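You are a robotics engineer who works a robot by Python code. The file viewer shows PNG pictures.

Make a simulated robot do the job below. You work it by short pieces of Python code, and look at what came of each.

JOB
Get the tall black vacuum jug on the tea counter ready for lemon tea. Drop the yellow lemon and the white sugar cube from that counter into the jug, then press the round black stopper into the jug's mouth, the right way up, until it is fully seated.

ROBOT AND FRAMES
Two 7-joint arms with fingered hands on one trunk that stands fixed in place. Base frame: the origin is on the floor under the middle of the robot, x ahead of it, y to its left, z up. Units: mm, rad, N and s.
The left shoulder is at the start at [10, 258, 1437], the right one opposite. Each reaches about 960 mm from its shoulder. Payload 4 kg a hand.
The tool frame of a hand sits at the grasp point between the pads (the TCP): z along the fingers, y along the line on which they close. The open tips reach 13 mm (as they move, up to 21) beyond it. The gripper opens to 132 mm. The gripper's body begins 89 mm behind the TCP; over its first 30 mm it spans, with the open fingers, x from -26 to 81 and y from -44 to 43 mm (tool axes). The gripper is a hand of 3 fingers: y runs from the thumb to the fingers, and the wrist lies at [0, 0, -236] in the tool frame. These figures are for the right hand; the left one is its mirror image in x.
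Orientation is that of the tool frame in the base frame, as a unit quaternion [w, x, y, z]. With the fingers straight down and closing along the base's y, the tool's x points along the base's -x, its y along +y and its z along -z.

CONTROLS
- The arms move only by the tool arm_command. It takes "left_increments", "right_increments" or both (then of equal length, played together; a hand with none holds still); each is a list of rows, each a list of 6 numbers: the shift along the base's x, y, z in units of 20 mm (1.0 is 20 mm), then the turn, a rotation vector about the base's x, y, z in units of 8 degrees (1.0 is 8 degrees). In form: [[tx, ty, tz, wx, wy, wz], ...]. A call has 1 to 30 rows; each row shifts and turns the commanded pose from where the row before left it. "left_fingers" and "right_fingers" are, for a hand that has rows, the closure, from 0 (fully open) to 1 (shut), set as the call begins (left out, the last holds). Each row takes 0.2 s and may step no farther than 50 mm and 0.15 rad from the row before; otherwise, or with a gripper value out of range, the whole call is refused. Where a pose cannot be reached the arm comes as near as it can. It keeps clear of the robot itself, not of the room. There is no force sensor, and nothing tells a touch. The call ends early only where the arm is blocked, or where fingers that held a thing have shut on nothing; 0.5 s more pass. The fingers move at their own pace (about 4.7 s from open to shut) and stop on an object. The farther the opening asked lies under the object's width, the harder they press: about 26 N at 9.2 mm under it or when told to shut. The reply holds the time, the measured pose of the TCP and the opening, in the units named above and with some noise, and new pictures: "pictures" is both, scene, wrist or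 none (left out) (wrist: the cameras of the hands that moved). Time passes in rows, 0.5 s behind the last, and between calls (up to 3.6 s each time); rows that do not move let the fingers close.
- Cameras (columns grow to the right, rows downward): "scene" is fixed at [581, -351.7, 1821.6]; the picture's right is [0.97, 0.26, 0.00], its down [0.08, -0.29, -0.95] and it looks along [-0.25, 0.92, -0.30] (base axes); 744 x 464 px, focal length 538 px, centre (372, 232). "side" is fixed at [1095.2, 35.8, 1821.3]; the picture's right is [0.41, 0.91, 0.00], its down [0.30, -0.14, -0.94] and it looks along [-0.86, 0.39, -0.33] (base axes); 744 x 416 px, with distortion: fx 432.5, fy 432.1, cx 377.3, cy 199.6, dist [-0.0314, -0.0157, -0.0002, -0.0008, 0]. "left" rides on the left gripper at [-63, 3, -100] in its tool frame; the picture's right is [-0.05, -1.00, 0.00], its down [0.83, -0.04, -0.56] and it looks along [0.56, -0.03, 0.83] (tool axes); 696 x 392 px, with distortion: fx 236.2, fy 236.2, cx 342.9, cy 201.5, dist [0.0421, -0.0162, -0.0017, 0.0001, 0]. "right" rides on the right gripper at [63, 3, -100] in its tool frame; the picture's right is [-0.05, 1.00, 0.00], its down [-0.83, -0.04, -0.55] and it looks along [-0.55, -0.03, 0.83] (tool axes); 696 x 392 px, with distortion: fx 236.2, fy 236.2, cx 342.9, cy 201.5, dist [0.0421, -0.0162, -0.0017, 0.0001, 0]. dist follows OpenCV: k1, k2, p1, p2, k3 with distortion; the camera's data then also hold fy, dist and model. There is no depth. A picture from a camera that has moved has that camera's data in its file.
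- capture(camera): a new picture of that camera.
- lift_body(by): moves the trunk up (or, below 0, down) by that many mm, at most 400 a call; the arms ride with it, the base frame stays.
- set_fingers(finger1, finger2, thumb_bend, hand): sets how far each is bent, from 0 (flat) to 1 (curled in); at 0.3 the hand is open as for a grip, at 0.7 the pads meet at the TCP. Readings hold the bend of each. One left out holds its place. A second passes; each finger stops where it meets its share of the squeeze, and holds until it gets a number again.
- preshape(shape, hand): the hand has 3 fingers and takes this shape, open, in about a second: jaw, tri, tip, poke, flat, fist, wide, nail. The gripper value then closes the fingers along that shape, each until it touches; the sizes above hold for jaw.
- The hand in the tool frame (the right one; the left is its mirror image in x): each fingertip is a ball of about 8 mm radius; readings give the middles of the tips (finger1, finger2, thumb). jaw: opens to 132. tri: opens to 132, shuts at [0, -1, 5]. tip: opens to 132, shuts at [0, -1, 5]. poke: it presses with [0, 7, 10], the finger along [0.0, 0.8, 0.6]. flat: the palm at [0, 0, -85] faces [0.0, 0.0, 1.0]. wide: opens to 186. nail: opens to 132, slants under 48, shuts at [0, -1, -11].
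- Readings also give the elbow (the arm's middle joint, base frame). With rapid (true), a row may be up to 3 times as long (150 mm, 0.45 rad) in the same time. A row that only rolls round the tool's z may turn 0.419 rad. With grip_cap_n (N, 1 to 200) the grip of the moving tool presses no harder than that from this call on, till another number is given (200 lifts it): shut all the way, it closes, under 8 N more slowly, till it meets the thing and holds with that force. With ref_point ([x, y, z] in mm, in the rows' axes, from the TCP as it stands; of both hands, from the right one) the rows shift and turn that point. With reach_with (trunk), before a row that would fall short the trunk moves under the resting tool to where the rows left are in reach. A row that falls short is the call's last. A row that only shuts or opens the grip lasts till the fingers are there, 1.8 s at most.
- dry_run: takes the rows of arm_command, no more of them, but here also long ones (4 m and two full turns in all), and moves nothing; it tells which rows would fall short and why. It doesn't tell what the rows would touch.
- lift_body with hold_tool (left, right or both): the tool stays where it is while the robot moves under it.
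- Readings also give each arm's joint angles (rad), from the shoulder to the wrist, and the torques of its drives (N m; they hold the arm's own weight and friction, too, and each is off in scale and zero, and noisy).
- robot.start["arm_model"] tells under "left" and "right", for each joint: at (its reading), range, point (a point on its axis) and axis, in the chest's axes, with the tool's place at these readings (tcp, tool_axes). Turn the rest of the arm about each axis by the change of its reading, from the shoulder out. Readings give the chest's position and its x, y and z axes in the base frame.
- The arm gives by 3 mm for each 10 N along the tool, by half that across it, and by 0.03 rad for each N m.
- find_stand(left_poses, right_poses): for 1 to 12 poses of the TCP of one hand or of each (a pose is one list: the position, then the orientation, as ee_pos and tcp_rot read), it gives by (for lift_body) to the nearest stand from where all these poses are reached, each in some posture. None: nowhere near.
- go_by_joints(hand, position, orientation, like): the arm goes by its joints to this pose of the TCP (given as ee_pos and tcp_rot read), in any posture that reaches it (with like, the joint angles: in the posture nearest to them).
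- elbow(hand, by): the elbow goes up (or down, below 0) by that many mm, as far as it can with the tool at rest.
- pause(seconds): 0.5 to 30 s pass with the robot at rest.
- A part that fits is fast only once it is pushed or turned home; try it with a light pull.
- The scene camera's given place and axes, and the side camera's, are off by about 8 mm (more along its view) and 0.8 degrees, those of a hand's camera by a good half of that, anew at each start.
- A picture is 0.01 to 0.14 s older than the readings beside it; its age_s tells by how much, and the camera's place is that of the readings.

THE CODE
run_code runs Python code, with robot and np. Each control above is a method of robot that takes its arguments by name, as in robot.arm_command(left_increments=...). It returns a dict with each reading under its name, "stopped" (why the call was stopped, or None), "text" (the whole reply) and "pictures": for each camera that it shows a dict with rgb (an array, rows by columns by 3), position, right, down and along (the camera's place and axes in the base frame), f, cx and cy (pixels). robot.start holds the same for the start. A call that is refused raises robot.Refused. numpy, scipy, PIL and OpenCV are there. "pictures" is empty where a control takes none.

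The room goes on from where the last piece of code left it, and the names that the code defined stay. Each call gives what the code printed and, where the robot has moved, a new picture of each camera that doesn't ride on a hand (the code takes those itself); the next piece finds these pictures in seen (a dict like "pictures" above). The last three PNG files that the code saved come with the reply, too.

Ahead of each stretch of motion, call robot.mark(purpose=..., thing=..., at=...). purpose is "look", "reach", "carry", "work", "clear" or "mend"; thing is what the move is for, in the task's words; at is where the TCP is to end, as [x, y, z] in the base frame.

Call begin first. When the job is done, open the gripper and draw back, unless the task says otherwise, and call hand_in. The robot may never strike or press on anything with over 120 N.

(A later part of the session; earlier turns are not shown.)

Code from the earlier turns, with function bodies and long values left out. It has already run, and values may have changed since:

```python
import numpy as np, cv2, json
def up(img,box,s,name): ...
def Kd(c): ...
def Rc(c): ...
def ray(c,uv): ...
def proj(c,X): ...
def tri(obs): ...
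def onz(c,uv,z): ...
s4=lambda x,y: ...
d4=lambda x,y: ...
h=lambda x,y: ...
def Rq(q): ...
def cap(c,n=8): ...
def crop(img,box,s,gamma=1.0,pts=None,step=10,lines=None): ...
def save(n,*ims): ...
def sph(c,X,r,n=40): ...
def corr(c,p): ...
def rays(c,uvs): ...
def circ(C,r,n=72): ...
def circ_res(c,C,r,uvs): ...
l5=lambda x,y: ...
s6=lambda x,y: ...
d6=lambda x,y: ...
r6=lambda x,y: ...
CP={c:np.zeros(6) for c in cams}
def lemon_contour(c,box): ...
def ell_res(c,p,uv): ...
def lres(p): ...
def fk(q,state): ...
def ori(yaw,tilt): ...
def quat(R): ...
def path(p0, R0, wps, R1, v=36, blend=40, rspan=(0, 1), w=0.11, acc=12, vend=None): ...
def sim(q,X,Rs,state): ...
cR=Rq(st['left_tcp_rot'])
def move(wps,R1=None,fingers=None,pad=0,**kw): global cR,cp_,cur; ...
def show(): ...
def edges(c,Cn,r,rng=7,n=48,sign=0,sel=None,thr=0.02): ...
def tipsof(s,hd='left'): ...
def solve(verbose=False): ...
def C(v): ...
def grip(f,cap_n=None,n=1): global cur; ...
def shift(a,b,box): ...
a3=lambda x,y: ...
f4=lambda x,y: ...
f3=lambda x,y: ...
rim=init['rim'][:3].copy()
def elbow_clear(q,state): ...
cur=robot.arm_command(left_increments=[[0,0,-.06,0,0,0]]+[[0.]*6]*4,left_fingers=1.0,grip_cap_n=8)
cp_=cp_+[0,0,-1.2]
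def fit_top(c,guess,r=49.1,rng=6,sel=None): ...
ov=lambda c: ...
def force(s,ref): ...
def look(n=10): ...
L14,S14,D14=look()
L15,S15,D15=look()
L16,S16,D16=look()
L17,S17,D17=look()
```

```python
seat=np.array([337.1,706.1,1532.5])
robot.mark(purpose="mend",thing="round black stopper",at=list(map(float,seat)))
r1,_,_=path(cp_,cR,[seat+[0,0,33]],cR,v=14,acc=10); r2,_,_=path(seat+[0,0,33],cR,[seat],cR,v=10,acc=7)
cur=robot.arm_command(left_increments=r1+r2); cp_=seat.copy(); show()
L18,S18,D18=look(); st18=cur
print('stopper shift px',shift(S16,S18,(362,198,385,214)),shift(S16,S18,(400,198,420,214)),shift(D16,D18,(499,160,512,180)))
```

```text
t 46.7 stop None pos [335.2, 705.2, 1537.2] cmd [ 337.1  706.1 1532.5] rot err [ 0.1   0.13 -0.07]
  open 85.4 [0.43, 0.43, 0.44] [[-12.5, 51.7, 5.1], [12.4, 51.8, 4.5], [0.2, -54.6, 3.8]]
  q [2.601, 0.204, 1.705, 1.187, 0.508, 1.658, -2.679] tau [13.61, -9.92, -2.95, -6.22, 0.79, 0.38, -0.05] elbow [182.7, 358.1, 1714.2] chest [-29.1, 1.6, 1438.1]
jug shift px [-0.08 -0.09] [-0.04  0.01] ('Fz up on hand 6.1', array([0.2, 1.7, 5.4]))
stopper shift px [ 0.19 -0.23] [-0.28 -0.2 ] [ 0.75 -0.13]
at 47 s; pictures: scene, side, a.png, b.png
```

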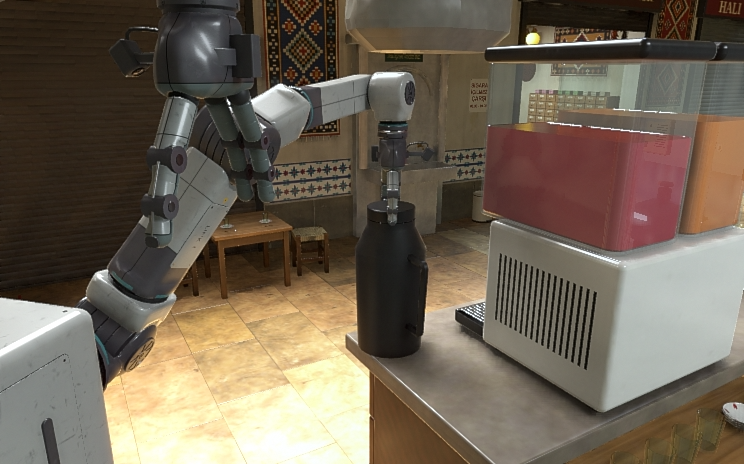

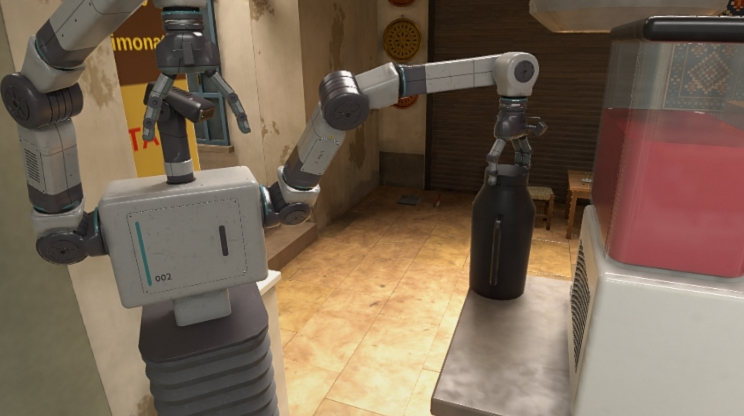

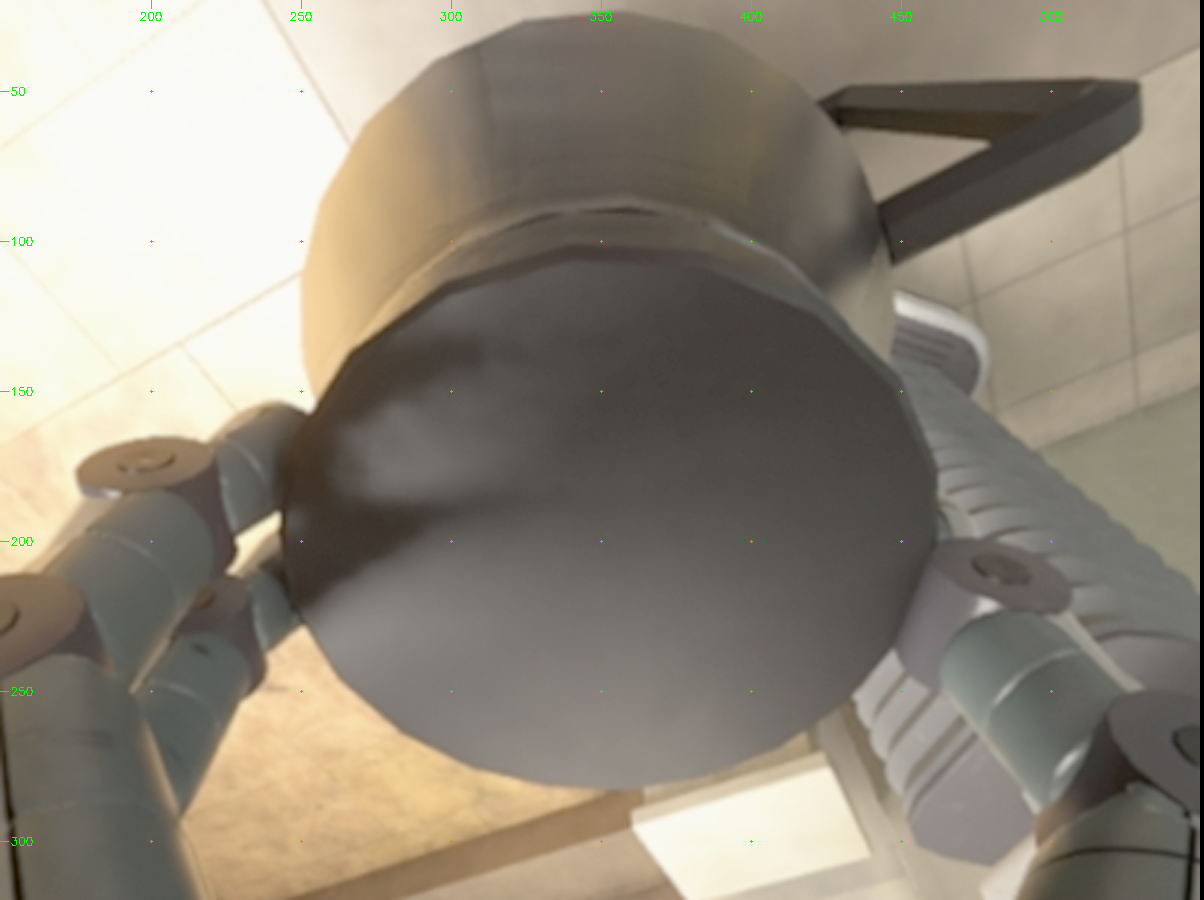

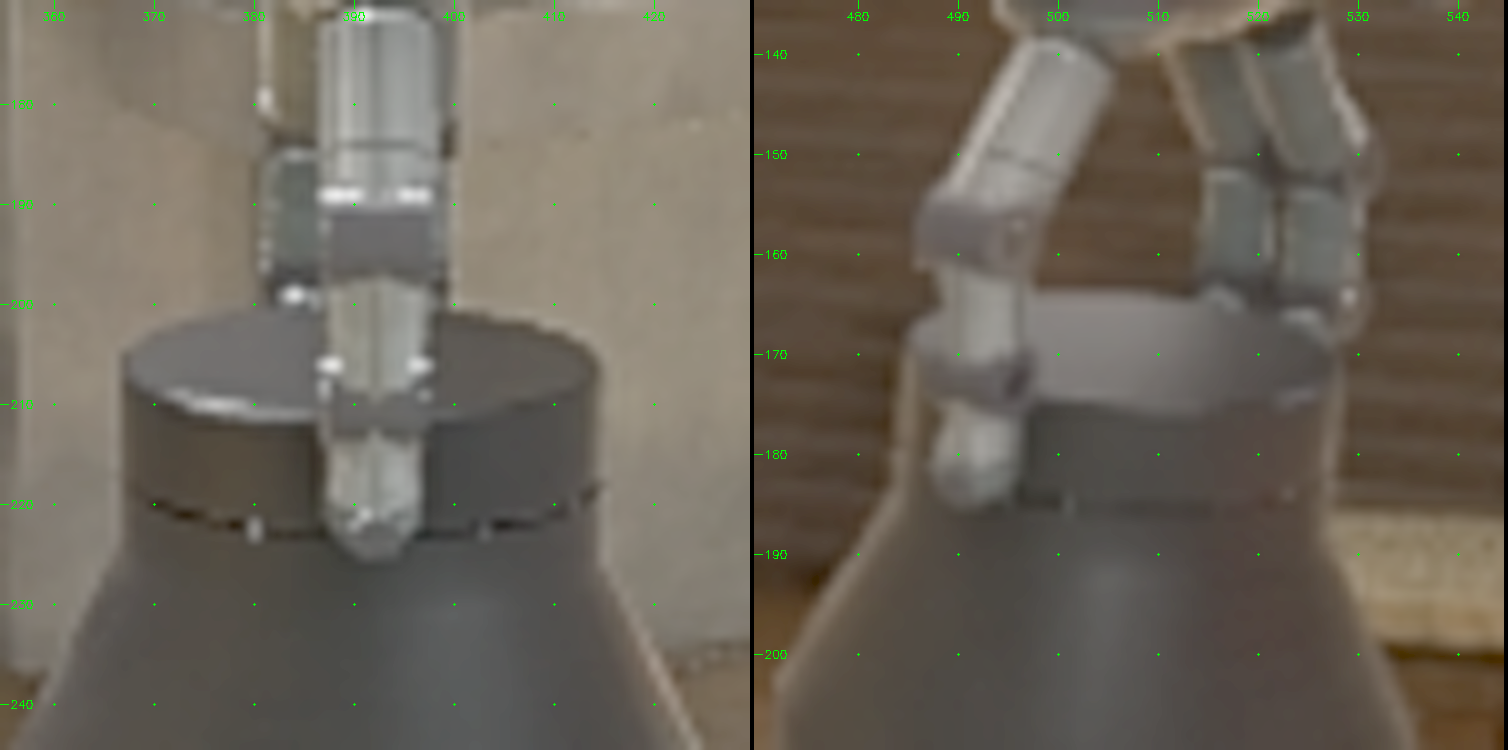

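```python
hov=np.array([rim[0]+.8,rim[1]+1.2,1566.])
robot.mark(purpose="reach",thing="round black stopper",at=list(map(float,hov)))
r1,_,_=path(cp_,cR,[hov],cR,v=14,acc=10)
cur=robot.arm_command(left_increments=[[0.]*6]*4+r1,left_fingers=0.18); cp_=hov.copy(); show()
L19,S19,D19=look(); st19=cur
print('stopper shift px',shift(S18,S19,(362,198,380,214)),shift(S18,S19,(402,198,420,214)))
top19,e,sd=fit_top(corr(L19,CP['left']),rim+[0,0,23],sel=lambda a,p:p[1]>150); print('top',top19,sd,rim)
```

```text
t 49.8 stop None pos [337.7, 704.8, 1568.0] cmd [ 337.3  704.8 1566. ] rot err [-0.24  0.08 -0.18]
  open 106.9 [0.37, 0.37, 0.37] [[-12.5, 62.1, 4.4], [11.7, 61.6, 5.5], [0.1, -63.6, 3.4]]
  q [2.611, 0.232, 1.681, 1.075, 0.51, 1.751, -2.66] tau [16.26, -10.73, -3.91, -8.15, 1.0, 0.08, -0.03] elbow [176.1, 368.0, 1713.9] chest [-28.7, 2.2, 1438.0]
jug shift px [-0.09 -0.08] [-0.03  0.  ] ('Fz up on hand 1.0', array([0.3, 0.4, 0.4]))
stopper shift px [-0.07  0.14] [-0.43 -0.06]
top [ 335.68016945  703.01545901 1548.2472192 ] 0.28405391624181275 [ 336.52387187  703.56445521 1524.17826751]
at 50 s; pictures: scene, side, a.png, b.png
```

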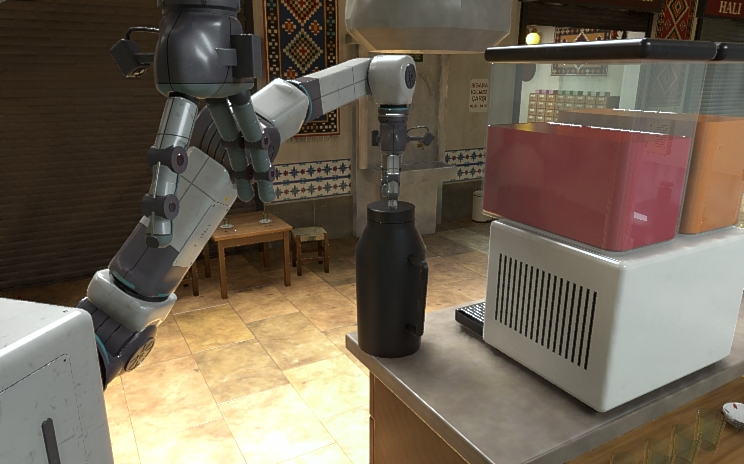

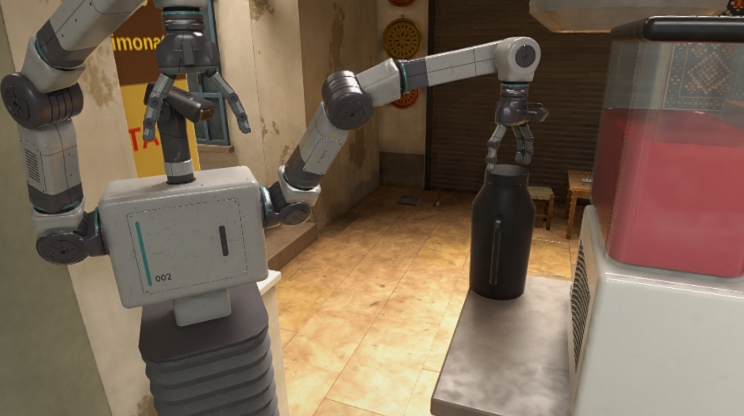

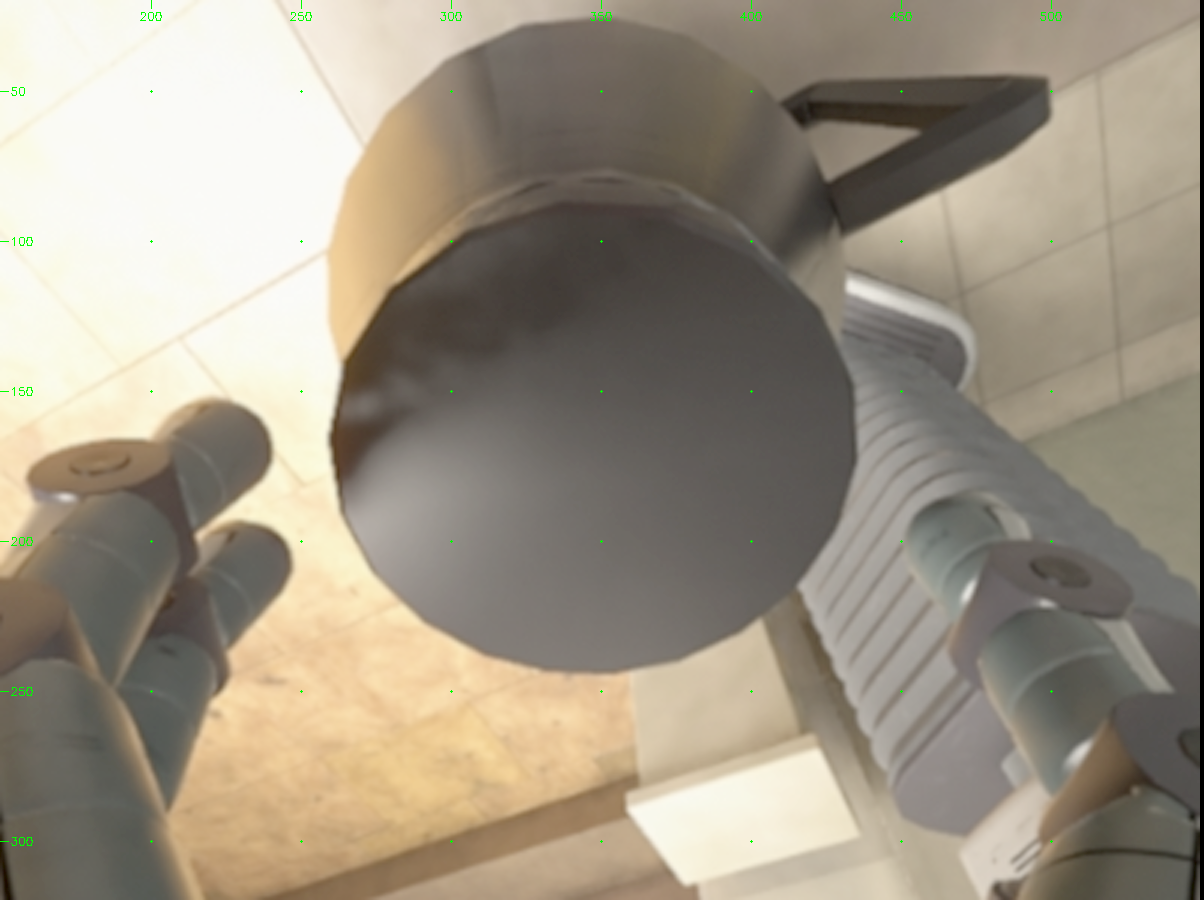

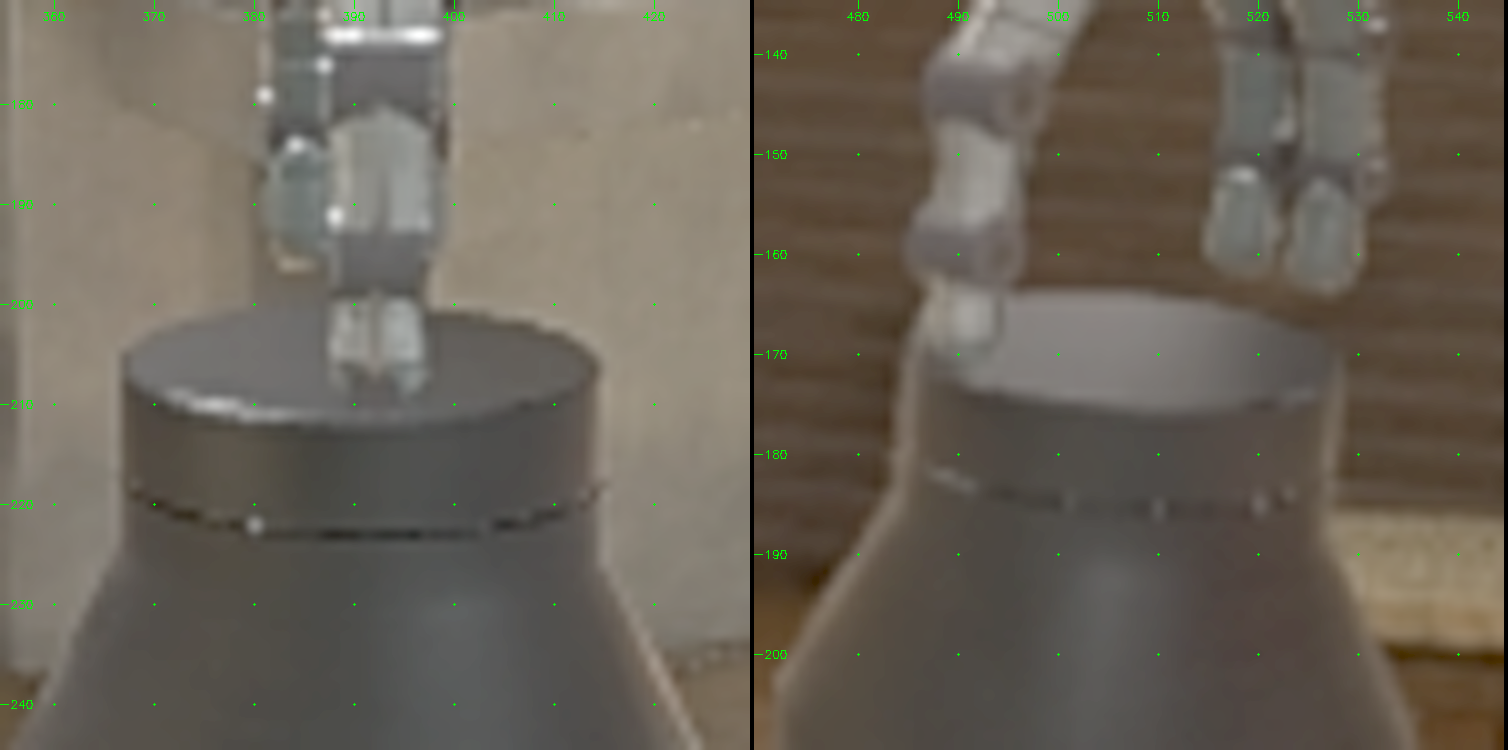

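```python
pz=np.array([hov[0],hov[1]+1,1533.])
robot.mark(purpose="work",thing="round black stopper",at=[float(pz[0]),float(pz[1]),1558.])
r1,_,_=path(cp_,cR,[pz],cR,v=5,acc=4)
cur=robot.arm_command(left_increments=[[0.]*6]*9+r1,left_fingers=0.62); cp_=pz.copy(); print(cur['stopped']); show()
L20,S20,D20=look(); st20=cur
print('stopper shift px',shift(S19,S20,(362,205,380,230)),shift(S19,S20,(402,205,420,230)))
```

```text
None
t 54.9 stop None pos [337.5, 700.3, 1564.9] cmd [ 337.3  705.8 1533. ] rot err [ 1.21 -0.42 -0.41]
  open 51.4 [0.53, 0.54, 0.55] [[-11.4, 34.5, 4.6], [12.1, 35.9, 4.4], [-0.5, -32.2, 3.1]]
  q [2.62, 0.22, 1.705, 1.114, 0.497, 1.698, -2.66] tau [-6.13, 8.07, 3.34, 11.28, -3.05, 1.45, -0.06] elbow [175.5, 362.1, 1717.1] chest [-31.7, -2.9, 1436.7]
jug shift px [-0.6  -0.09] [-0.72  0.17] ('Fz up on hand 58.6', array([ 3.3,  4.4, 56.6]))
stopper shift px [-0.9   0.32] [-0.61  0.37]
at 55 s; pictures: scene, side, a.png, b.png
```

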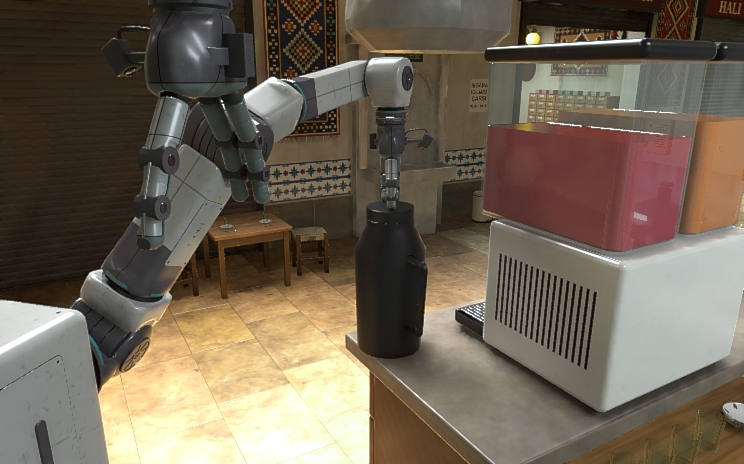

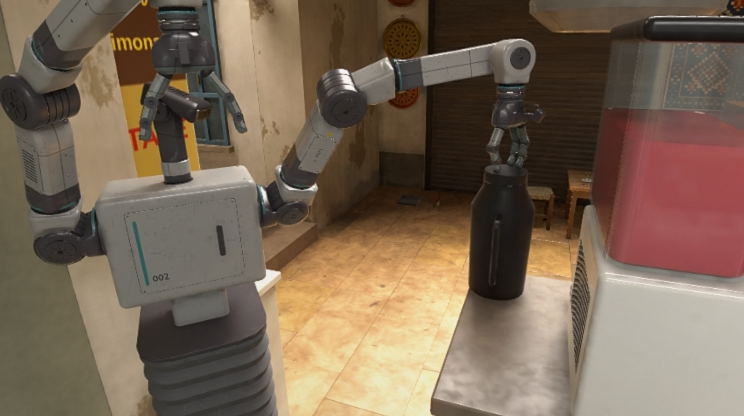

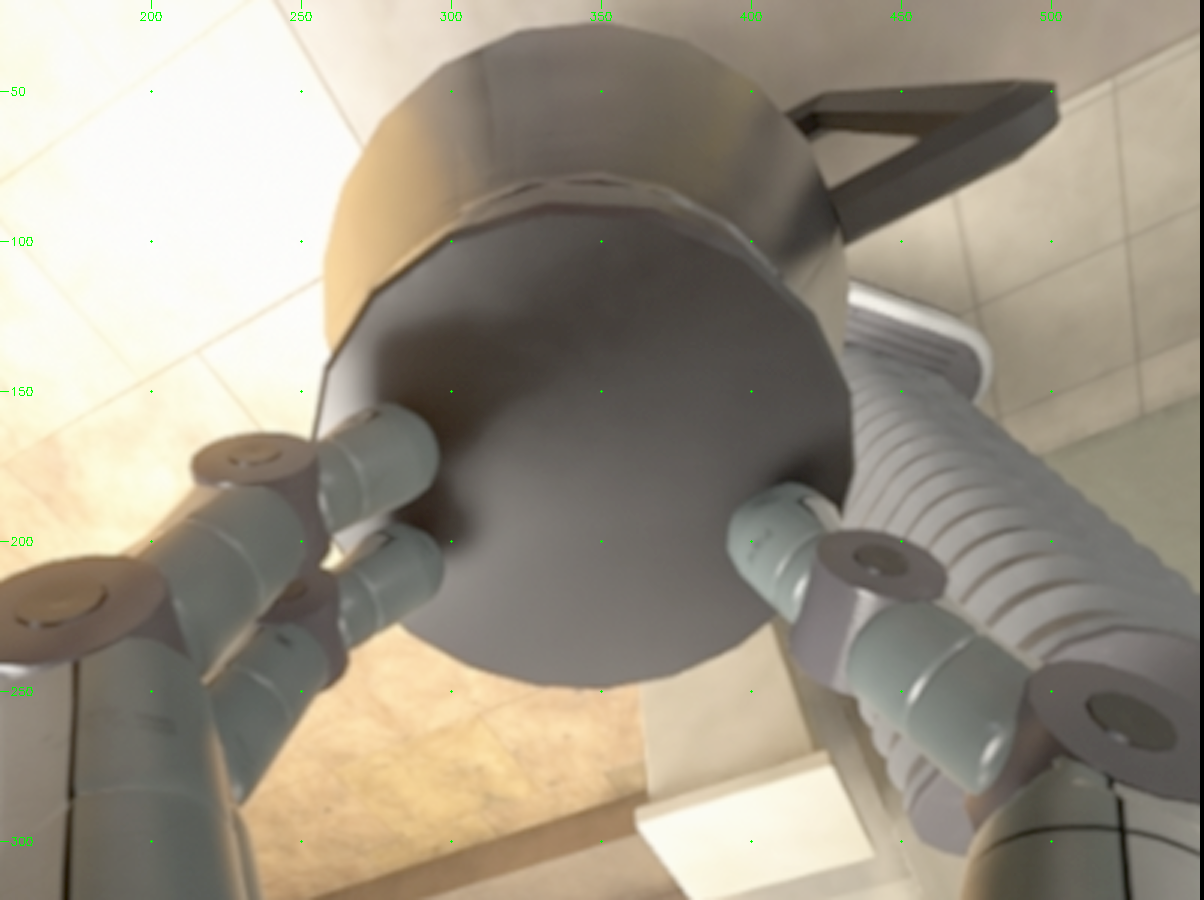

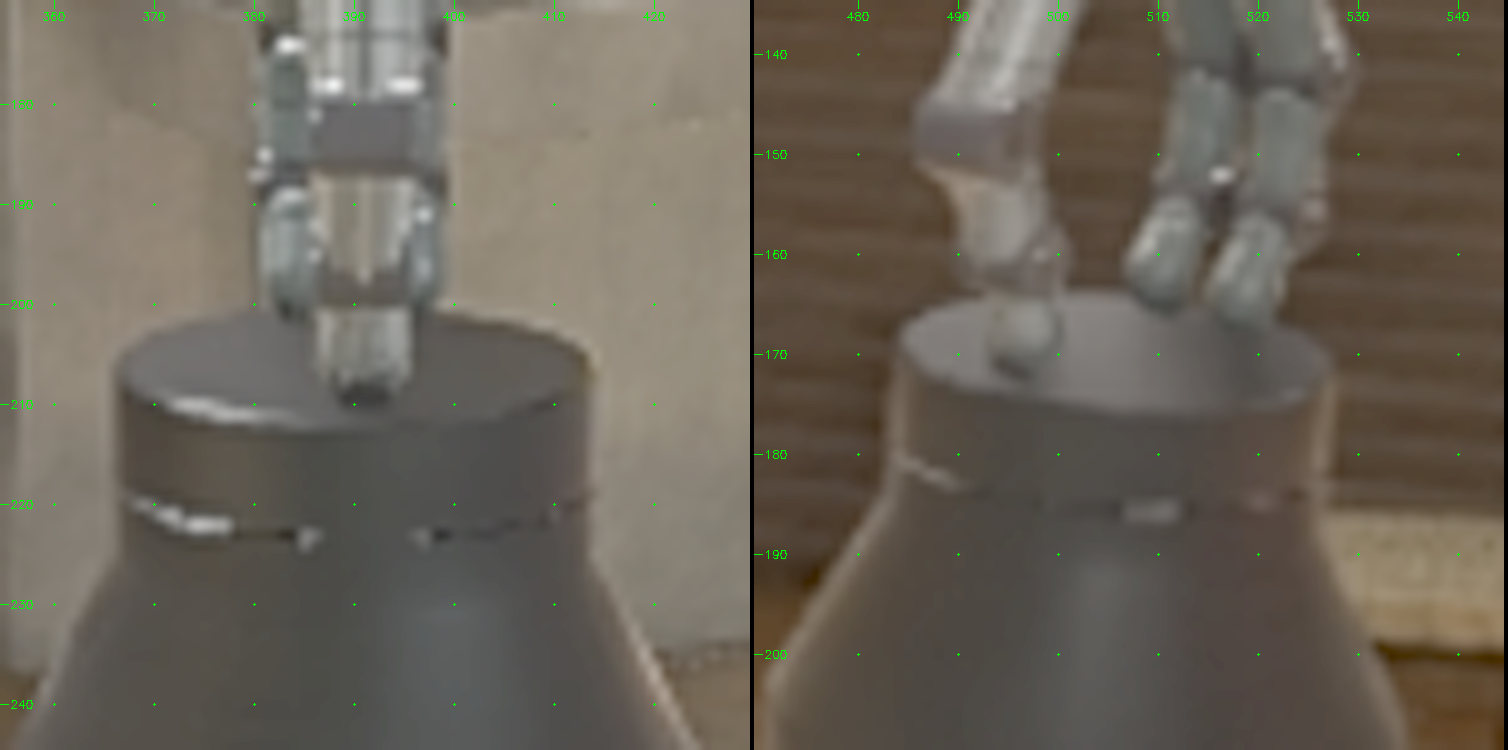

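```python
robot.mark(purpose="reach",thing="round black stopper",at=[337.,706.,1541.])
move([[hov[0],hov[1],1574.]],v=10,acc=7)
L21,S21,D21=look(); st21=cur
print('stopper shift px',shift(S19,S21,(362,205,380,230)),shift(S19,S21,(402,205,420,230)))
top21,e,sd=fit_top(corr(L21,CP['left']),rim+[0,0,23],sel=lambda a,p:p[1]>218 or p[1]<150); print('top',top21,sd,rim)
```

```text
t 57.6 stop None pos [336.0, 703.7, 1576.5] cmd [ 337.3  704.8 1574. ] rot err [ 0.13 -0.1  -0.07]
  open 50.3 [0.55, 0.55, 0.55] [[-11.4, 32.7, 5.1], [12.4, 33.5, 5.4], [0.0, -34.4, 3.8]]
  q [2.627, 0.237, 1.688, 1.049, 0.497, 1.765, -2.646] tau [15.22, -10.83, -3.4, -8.24, 1.02, 0.06, 0.0] elbow [172.7, 367.3, 1715.6] chest [-28.0, 2.5, 1436.9]
jug shift px [-0.96  0.01] [-1.44  0.21] ('Fz up on hand 1.9', array([-0.3,  0.5,  1.4]))
stopper shift px [-0.96  0.51] [-0.88  0.72]
top [ 336.07377983  700.82030851 1548.08528601] 1.828403798854953 [ 336.52387187  703.56445521 1524.17826751]
at 58 s; pictures: scene, side, a.png, b.png
```

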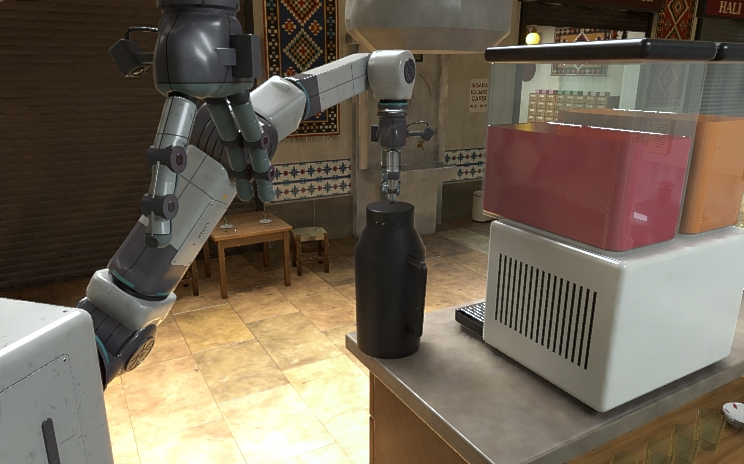

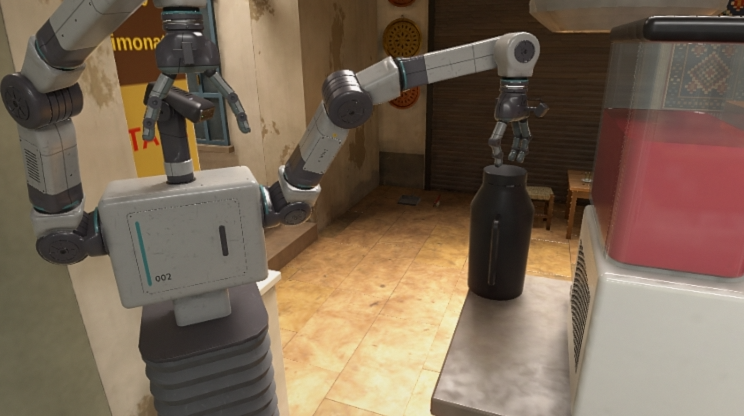

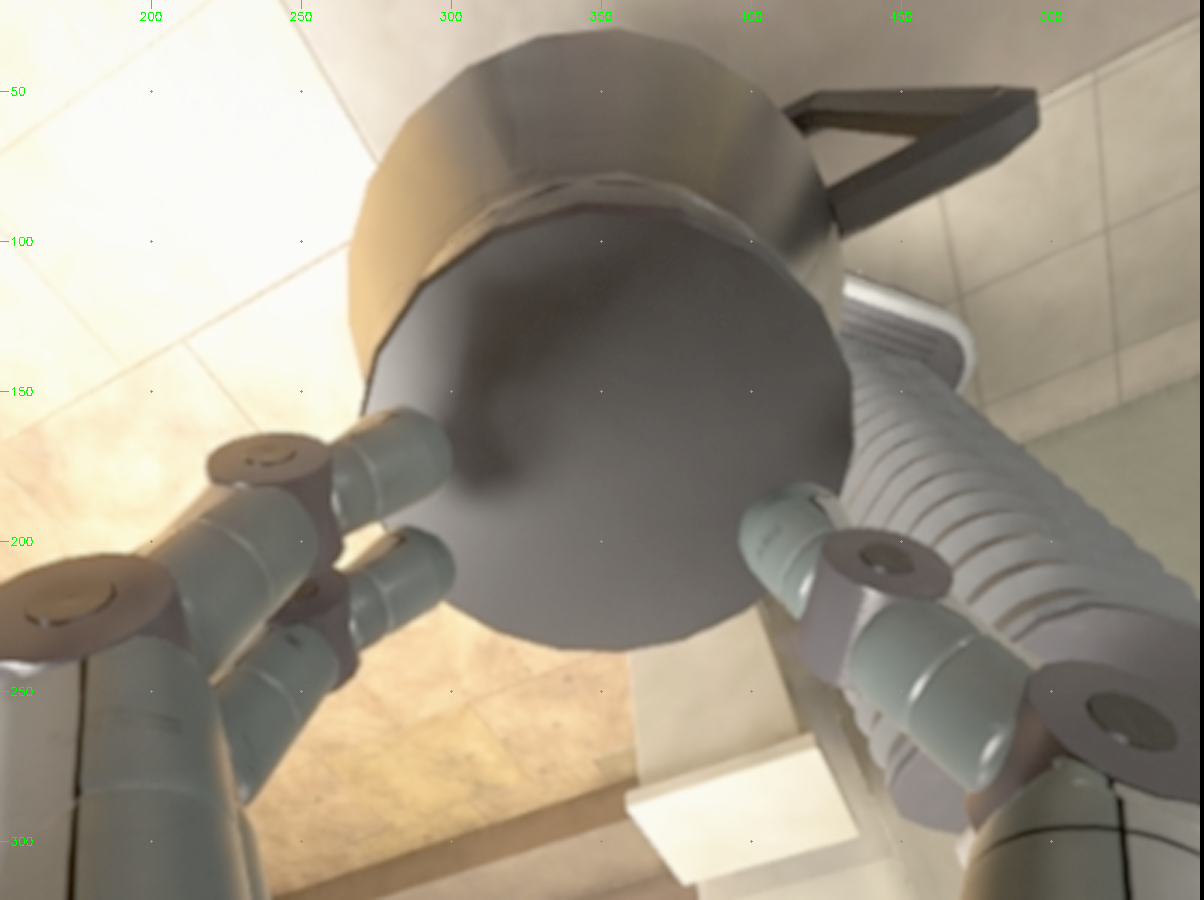

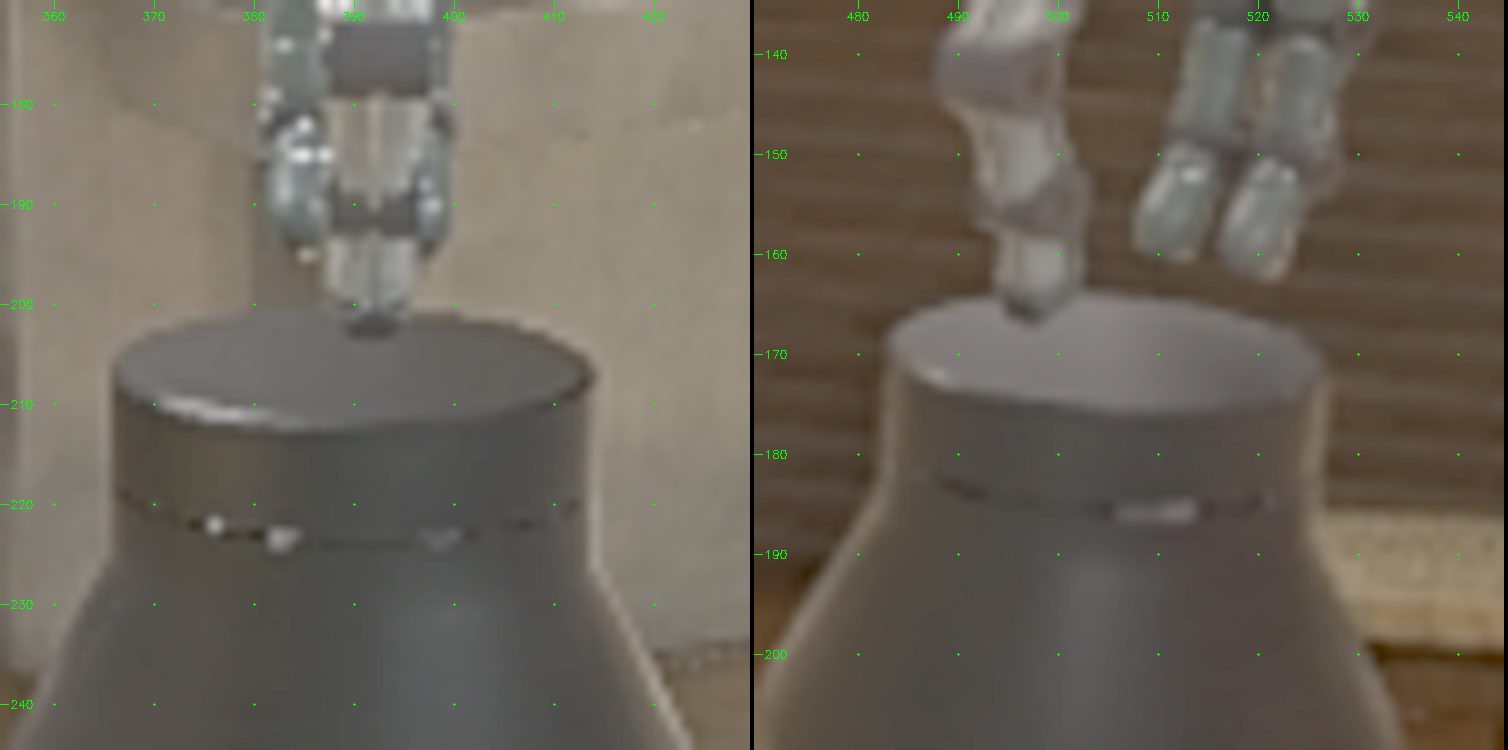

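```python
grip(0.18)
print(cur['left_opening'])
assert cur['left_opening']>103
move([[336.3,702.4,1539.5]],v=14,acc=8)
grip(1.0,3)
L22,S22,D22=look(16); st22=cur
print('stopper shift px',shift(S21,S22,(360,198,380,215)),shift(S21,S22,(402,198,420,215)))
```

```text
t 59.2 stop None pos [336.5, 704.0, 1576.0] cmd [ 337.3  704.8 1574. ] rot err [ 0.01 -0.11 -0.07]
  open 108.9 [0.37, 0.37, 0.37] [[-12.4, 62.1, 5.7], [12.1, 62.2, 5.6], [-0.2, -63.7, 5.1]]
  q [2.627, 0.239, 1.688, 1.049, 0.497, 1.765, -2.646] tau [15.77, -11.71, -3.54, -8.06, 0.97, 0.0, -0.03] elbow [172.7, 367.3, 1715.6] chest [-27.7, 2.8, 1436.9]
108.9
t 60.6 stop None pos [335.5, 701.0, 1542.1] cmd [ 336.3  702.4 1539.5] rot err [ 0.01 -0.11 -0.07]
  open 109.1 [0.37, 0.37, 0.37] [[-12.4, 62.1, 5.7], [12.1, 62.2, 5.6], [-0.3, -62.6, 5.5]]
  q [2.62, 0.194, 1.714, 1.194, 0.494, 1.662, -2.67] tau [15.21, -10.55, -3.83, -8.59, 1.05, 0.02, 0.0] elbow [178.3, 354.3, 1720.1] chest [-27.7, 2.7, 1436.9]
t 62.3 stop None pos [335.7, 701.2, 1541.6] cmd [ 336.3  702.4 1539.5] rot err [ 0.01 -0.11 -0.07]
  open 91.3 [0.43, 0.43, 0.42] [[-12.6, 52.9, 4.4], [11.7, 53.0, 5.0], [0.5, -57.3, 3.8]]
  q [2.618, 0.194, 1.714, 1.196, 0.494, 1.662, -2.67] tau [15.87, -11.7, -4.03, -8.26, 1.05, 0.0, -0.04] elbow [178.3, 354.3, 1720.1] chest [-27.5, 2.8, 1436.9]
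jug shift px [-0.96  0.01] [-1.44  0.21] ('Fz up on hand 0.2', array([ 0.1,  0.1, -0.3]))
stopper shift px [0.24 0.23] [-0.64 -0.11]
at 62 s; pictures: scene, side, a.png, b.png
```

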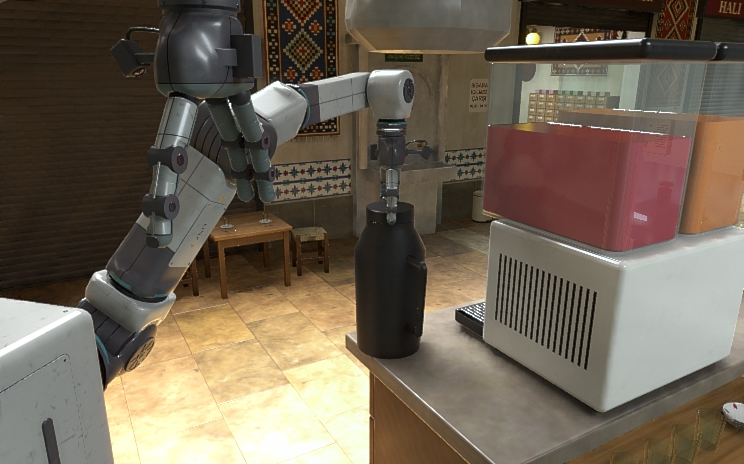

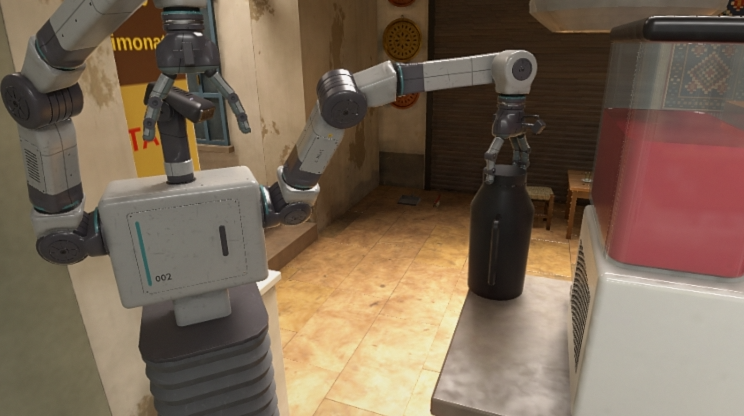

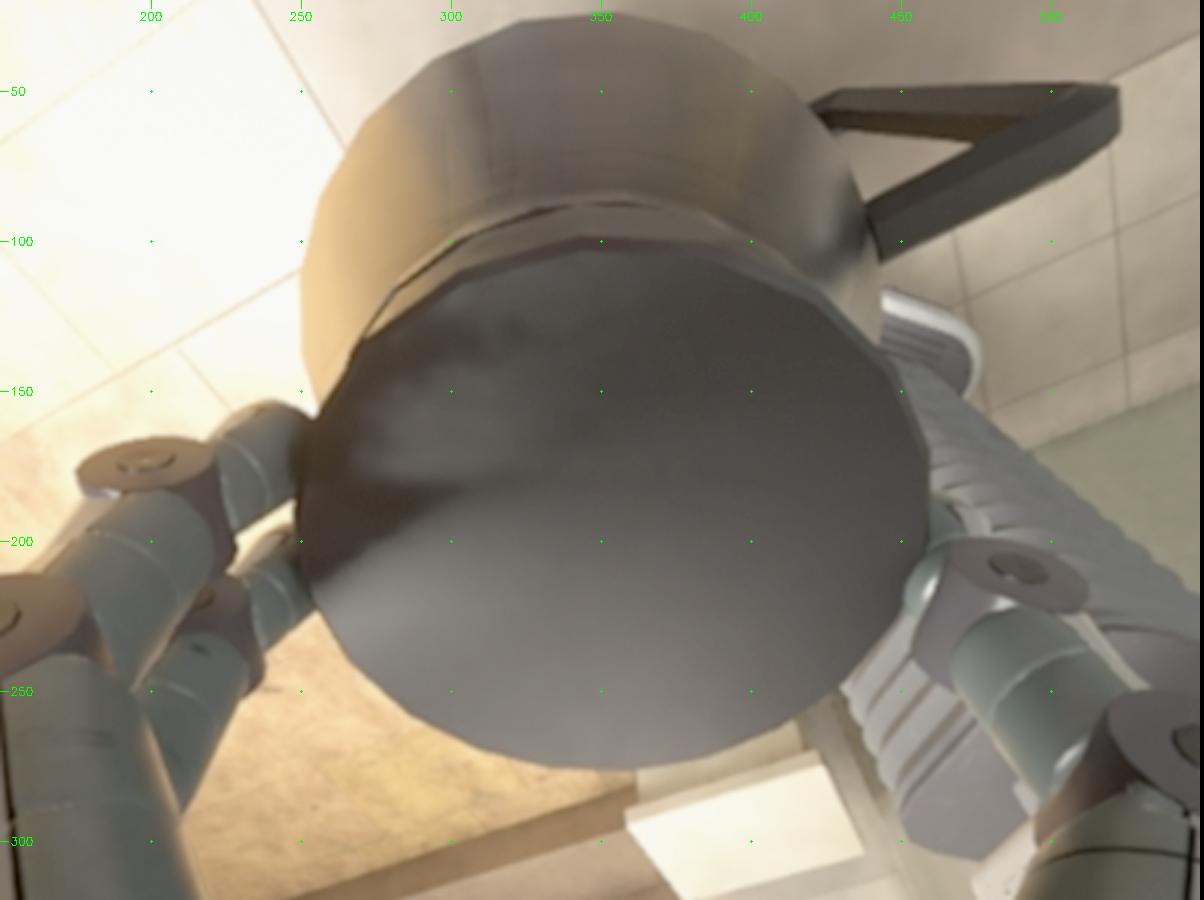

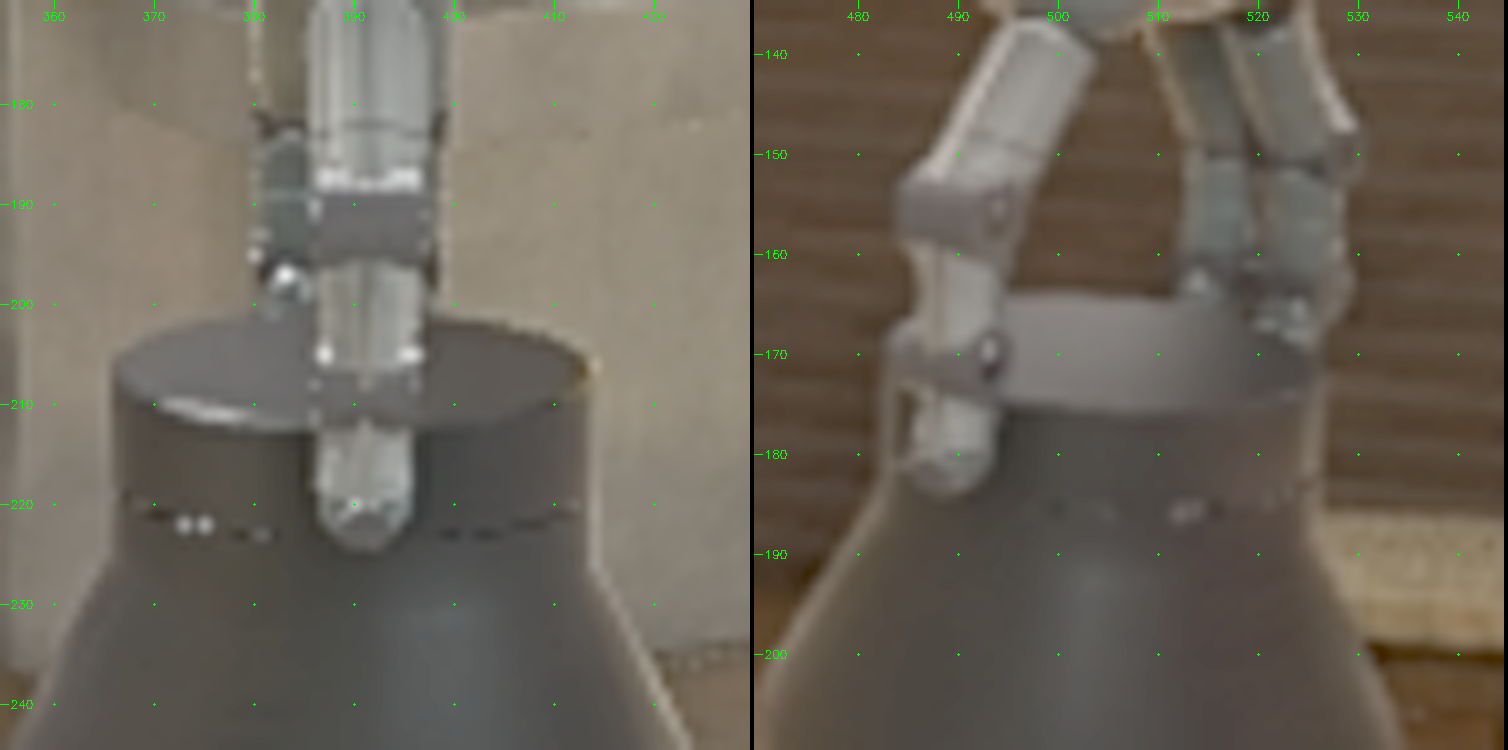

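```python
robot.mark(purpose="work",thing="round black stopper",at=[336.,702.,1544.])
move([cp_+[0,0,3]],v=1.2,acc=2)
L23,S23,D23=look(16); st23=cur
print('stopper shift px',shift(S22,S23,(360,198,379,215)),shift(S22,S23,(402,198,420,215)),shift(D22,D23,(497,160,510,180)),force(st23,st22))
print('in hand view',shift(L22,L23,(280,255,400,285)),shift(L22,L23,(300,15,400,50)))
```

```text
t 63.2 stop None pos [336.0, 701.2, 1545.3] cmd [ 336.3  702.4 1542.5] rot err [ 0.01 -0.11 -0.07]
  open 91.2 [0.43, 0.43, 0.42] [[-12.6, 52.9, 4.4], [11.7, 53.0, 5.0], [0.6, -57.2, 4.4]]
  q [2.62, 0.194, 1.712, 1.187, 0.496, 1.67, -2.669] tau [16.66, -11.74, -3.84, -8.29, 1.06, -0.04, -0.01] elbow [178.3, 354.3, 1720.1] chest [-27.6, 2.9, 1436.9]
jug shift px [-0.96  0.01] [-1.43  0.24] ('Fz up on hand -0.5', array([-0.1,  0. , -0.4]))
stopper shift px [ 0.18 -1.1 ] [ 0.16 -1.15] [ 0.24 -1.06] ('Fz up on hand -0.7', array([-0.2, -0.1, -0. ]))
in hand view [-0.1  -0.44] [-0.09  0.49]
at 63 s; pictures: scene, side, a.png, b.png
```

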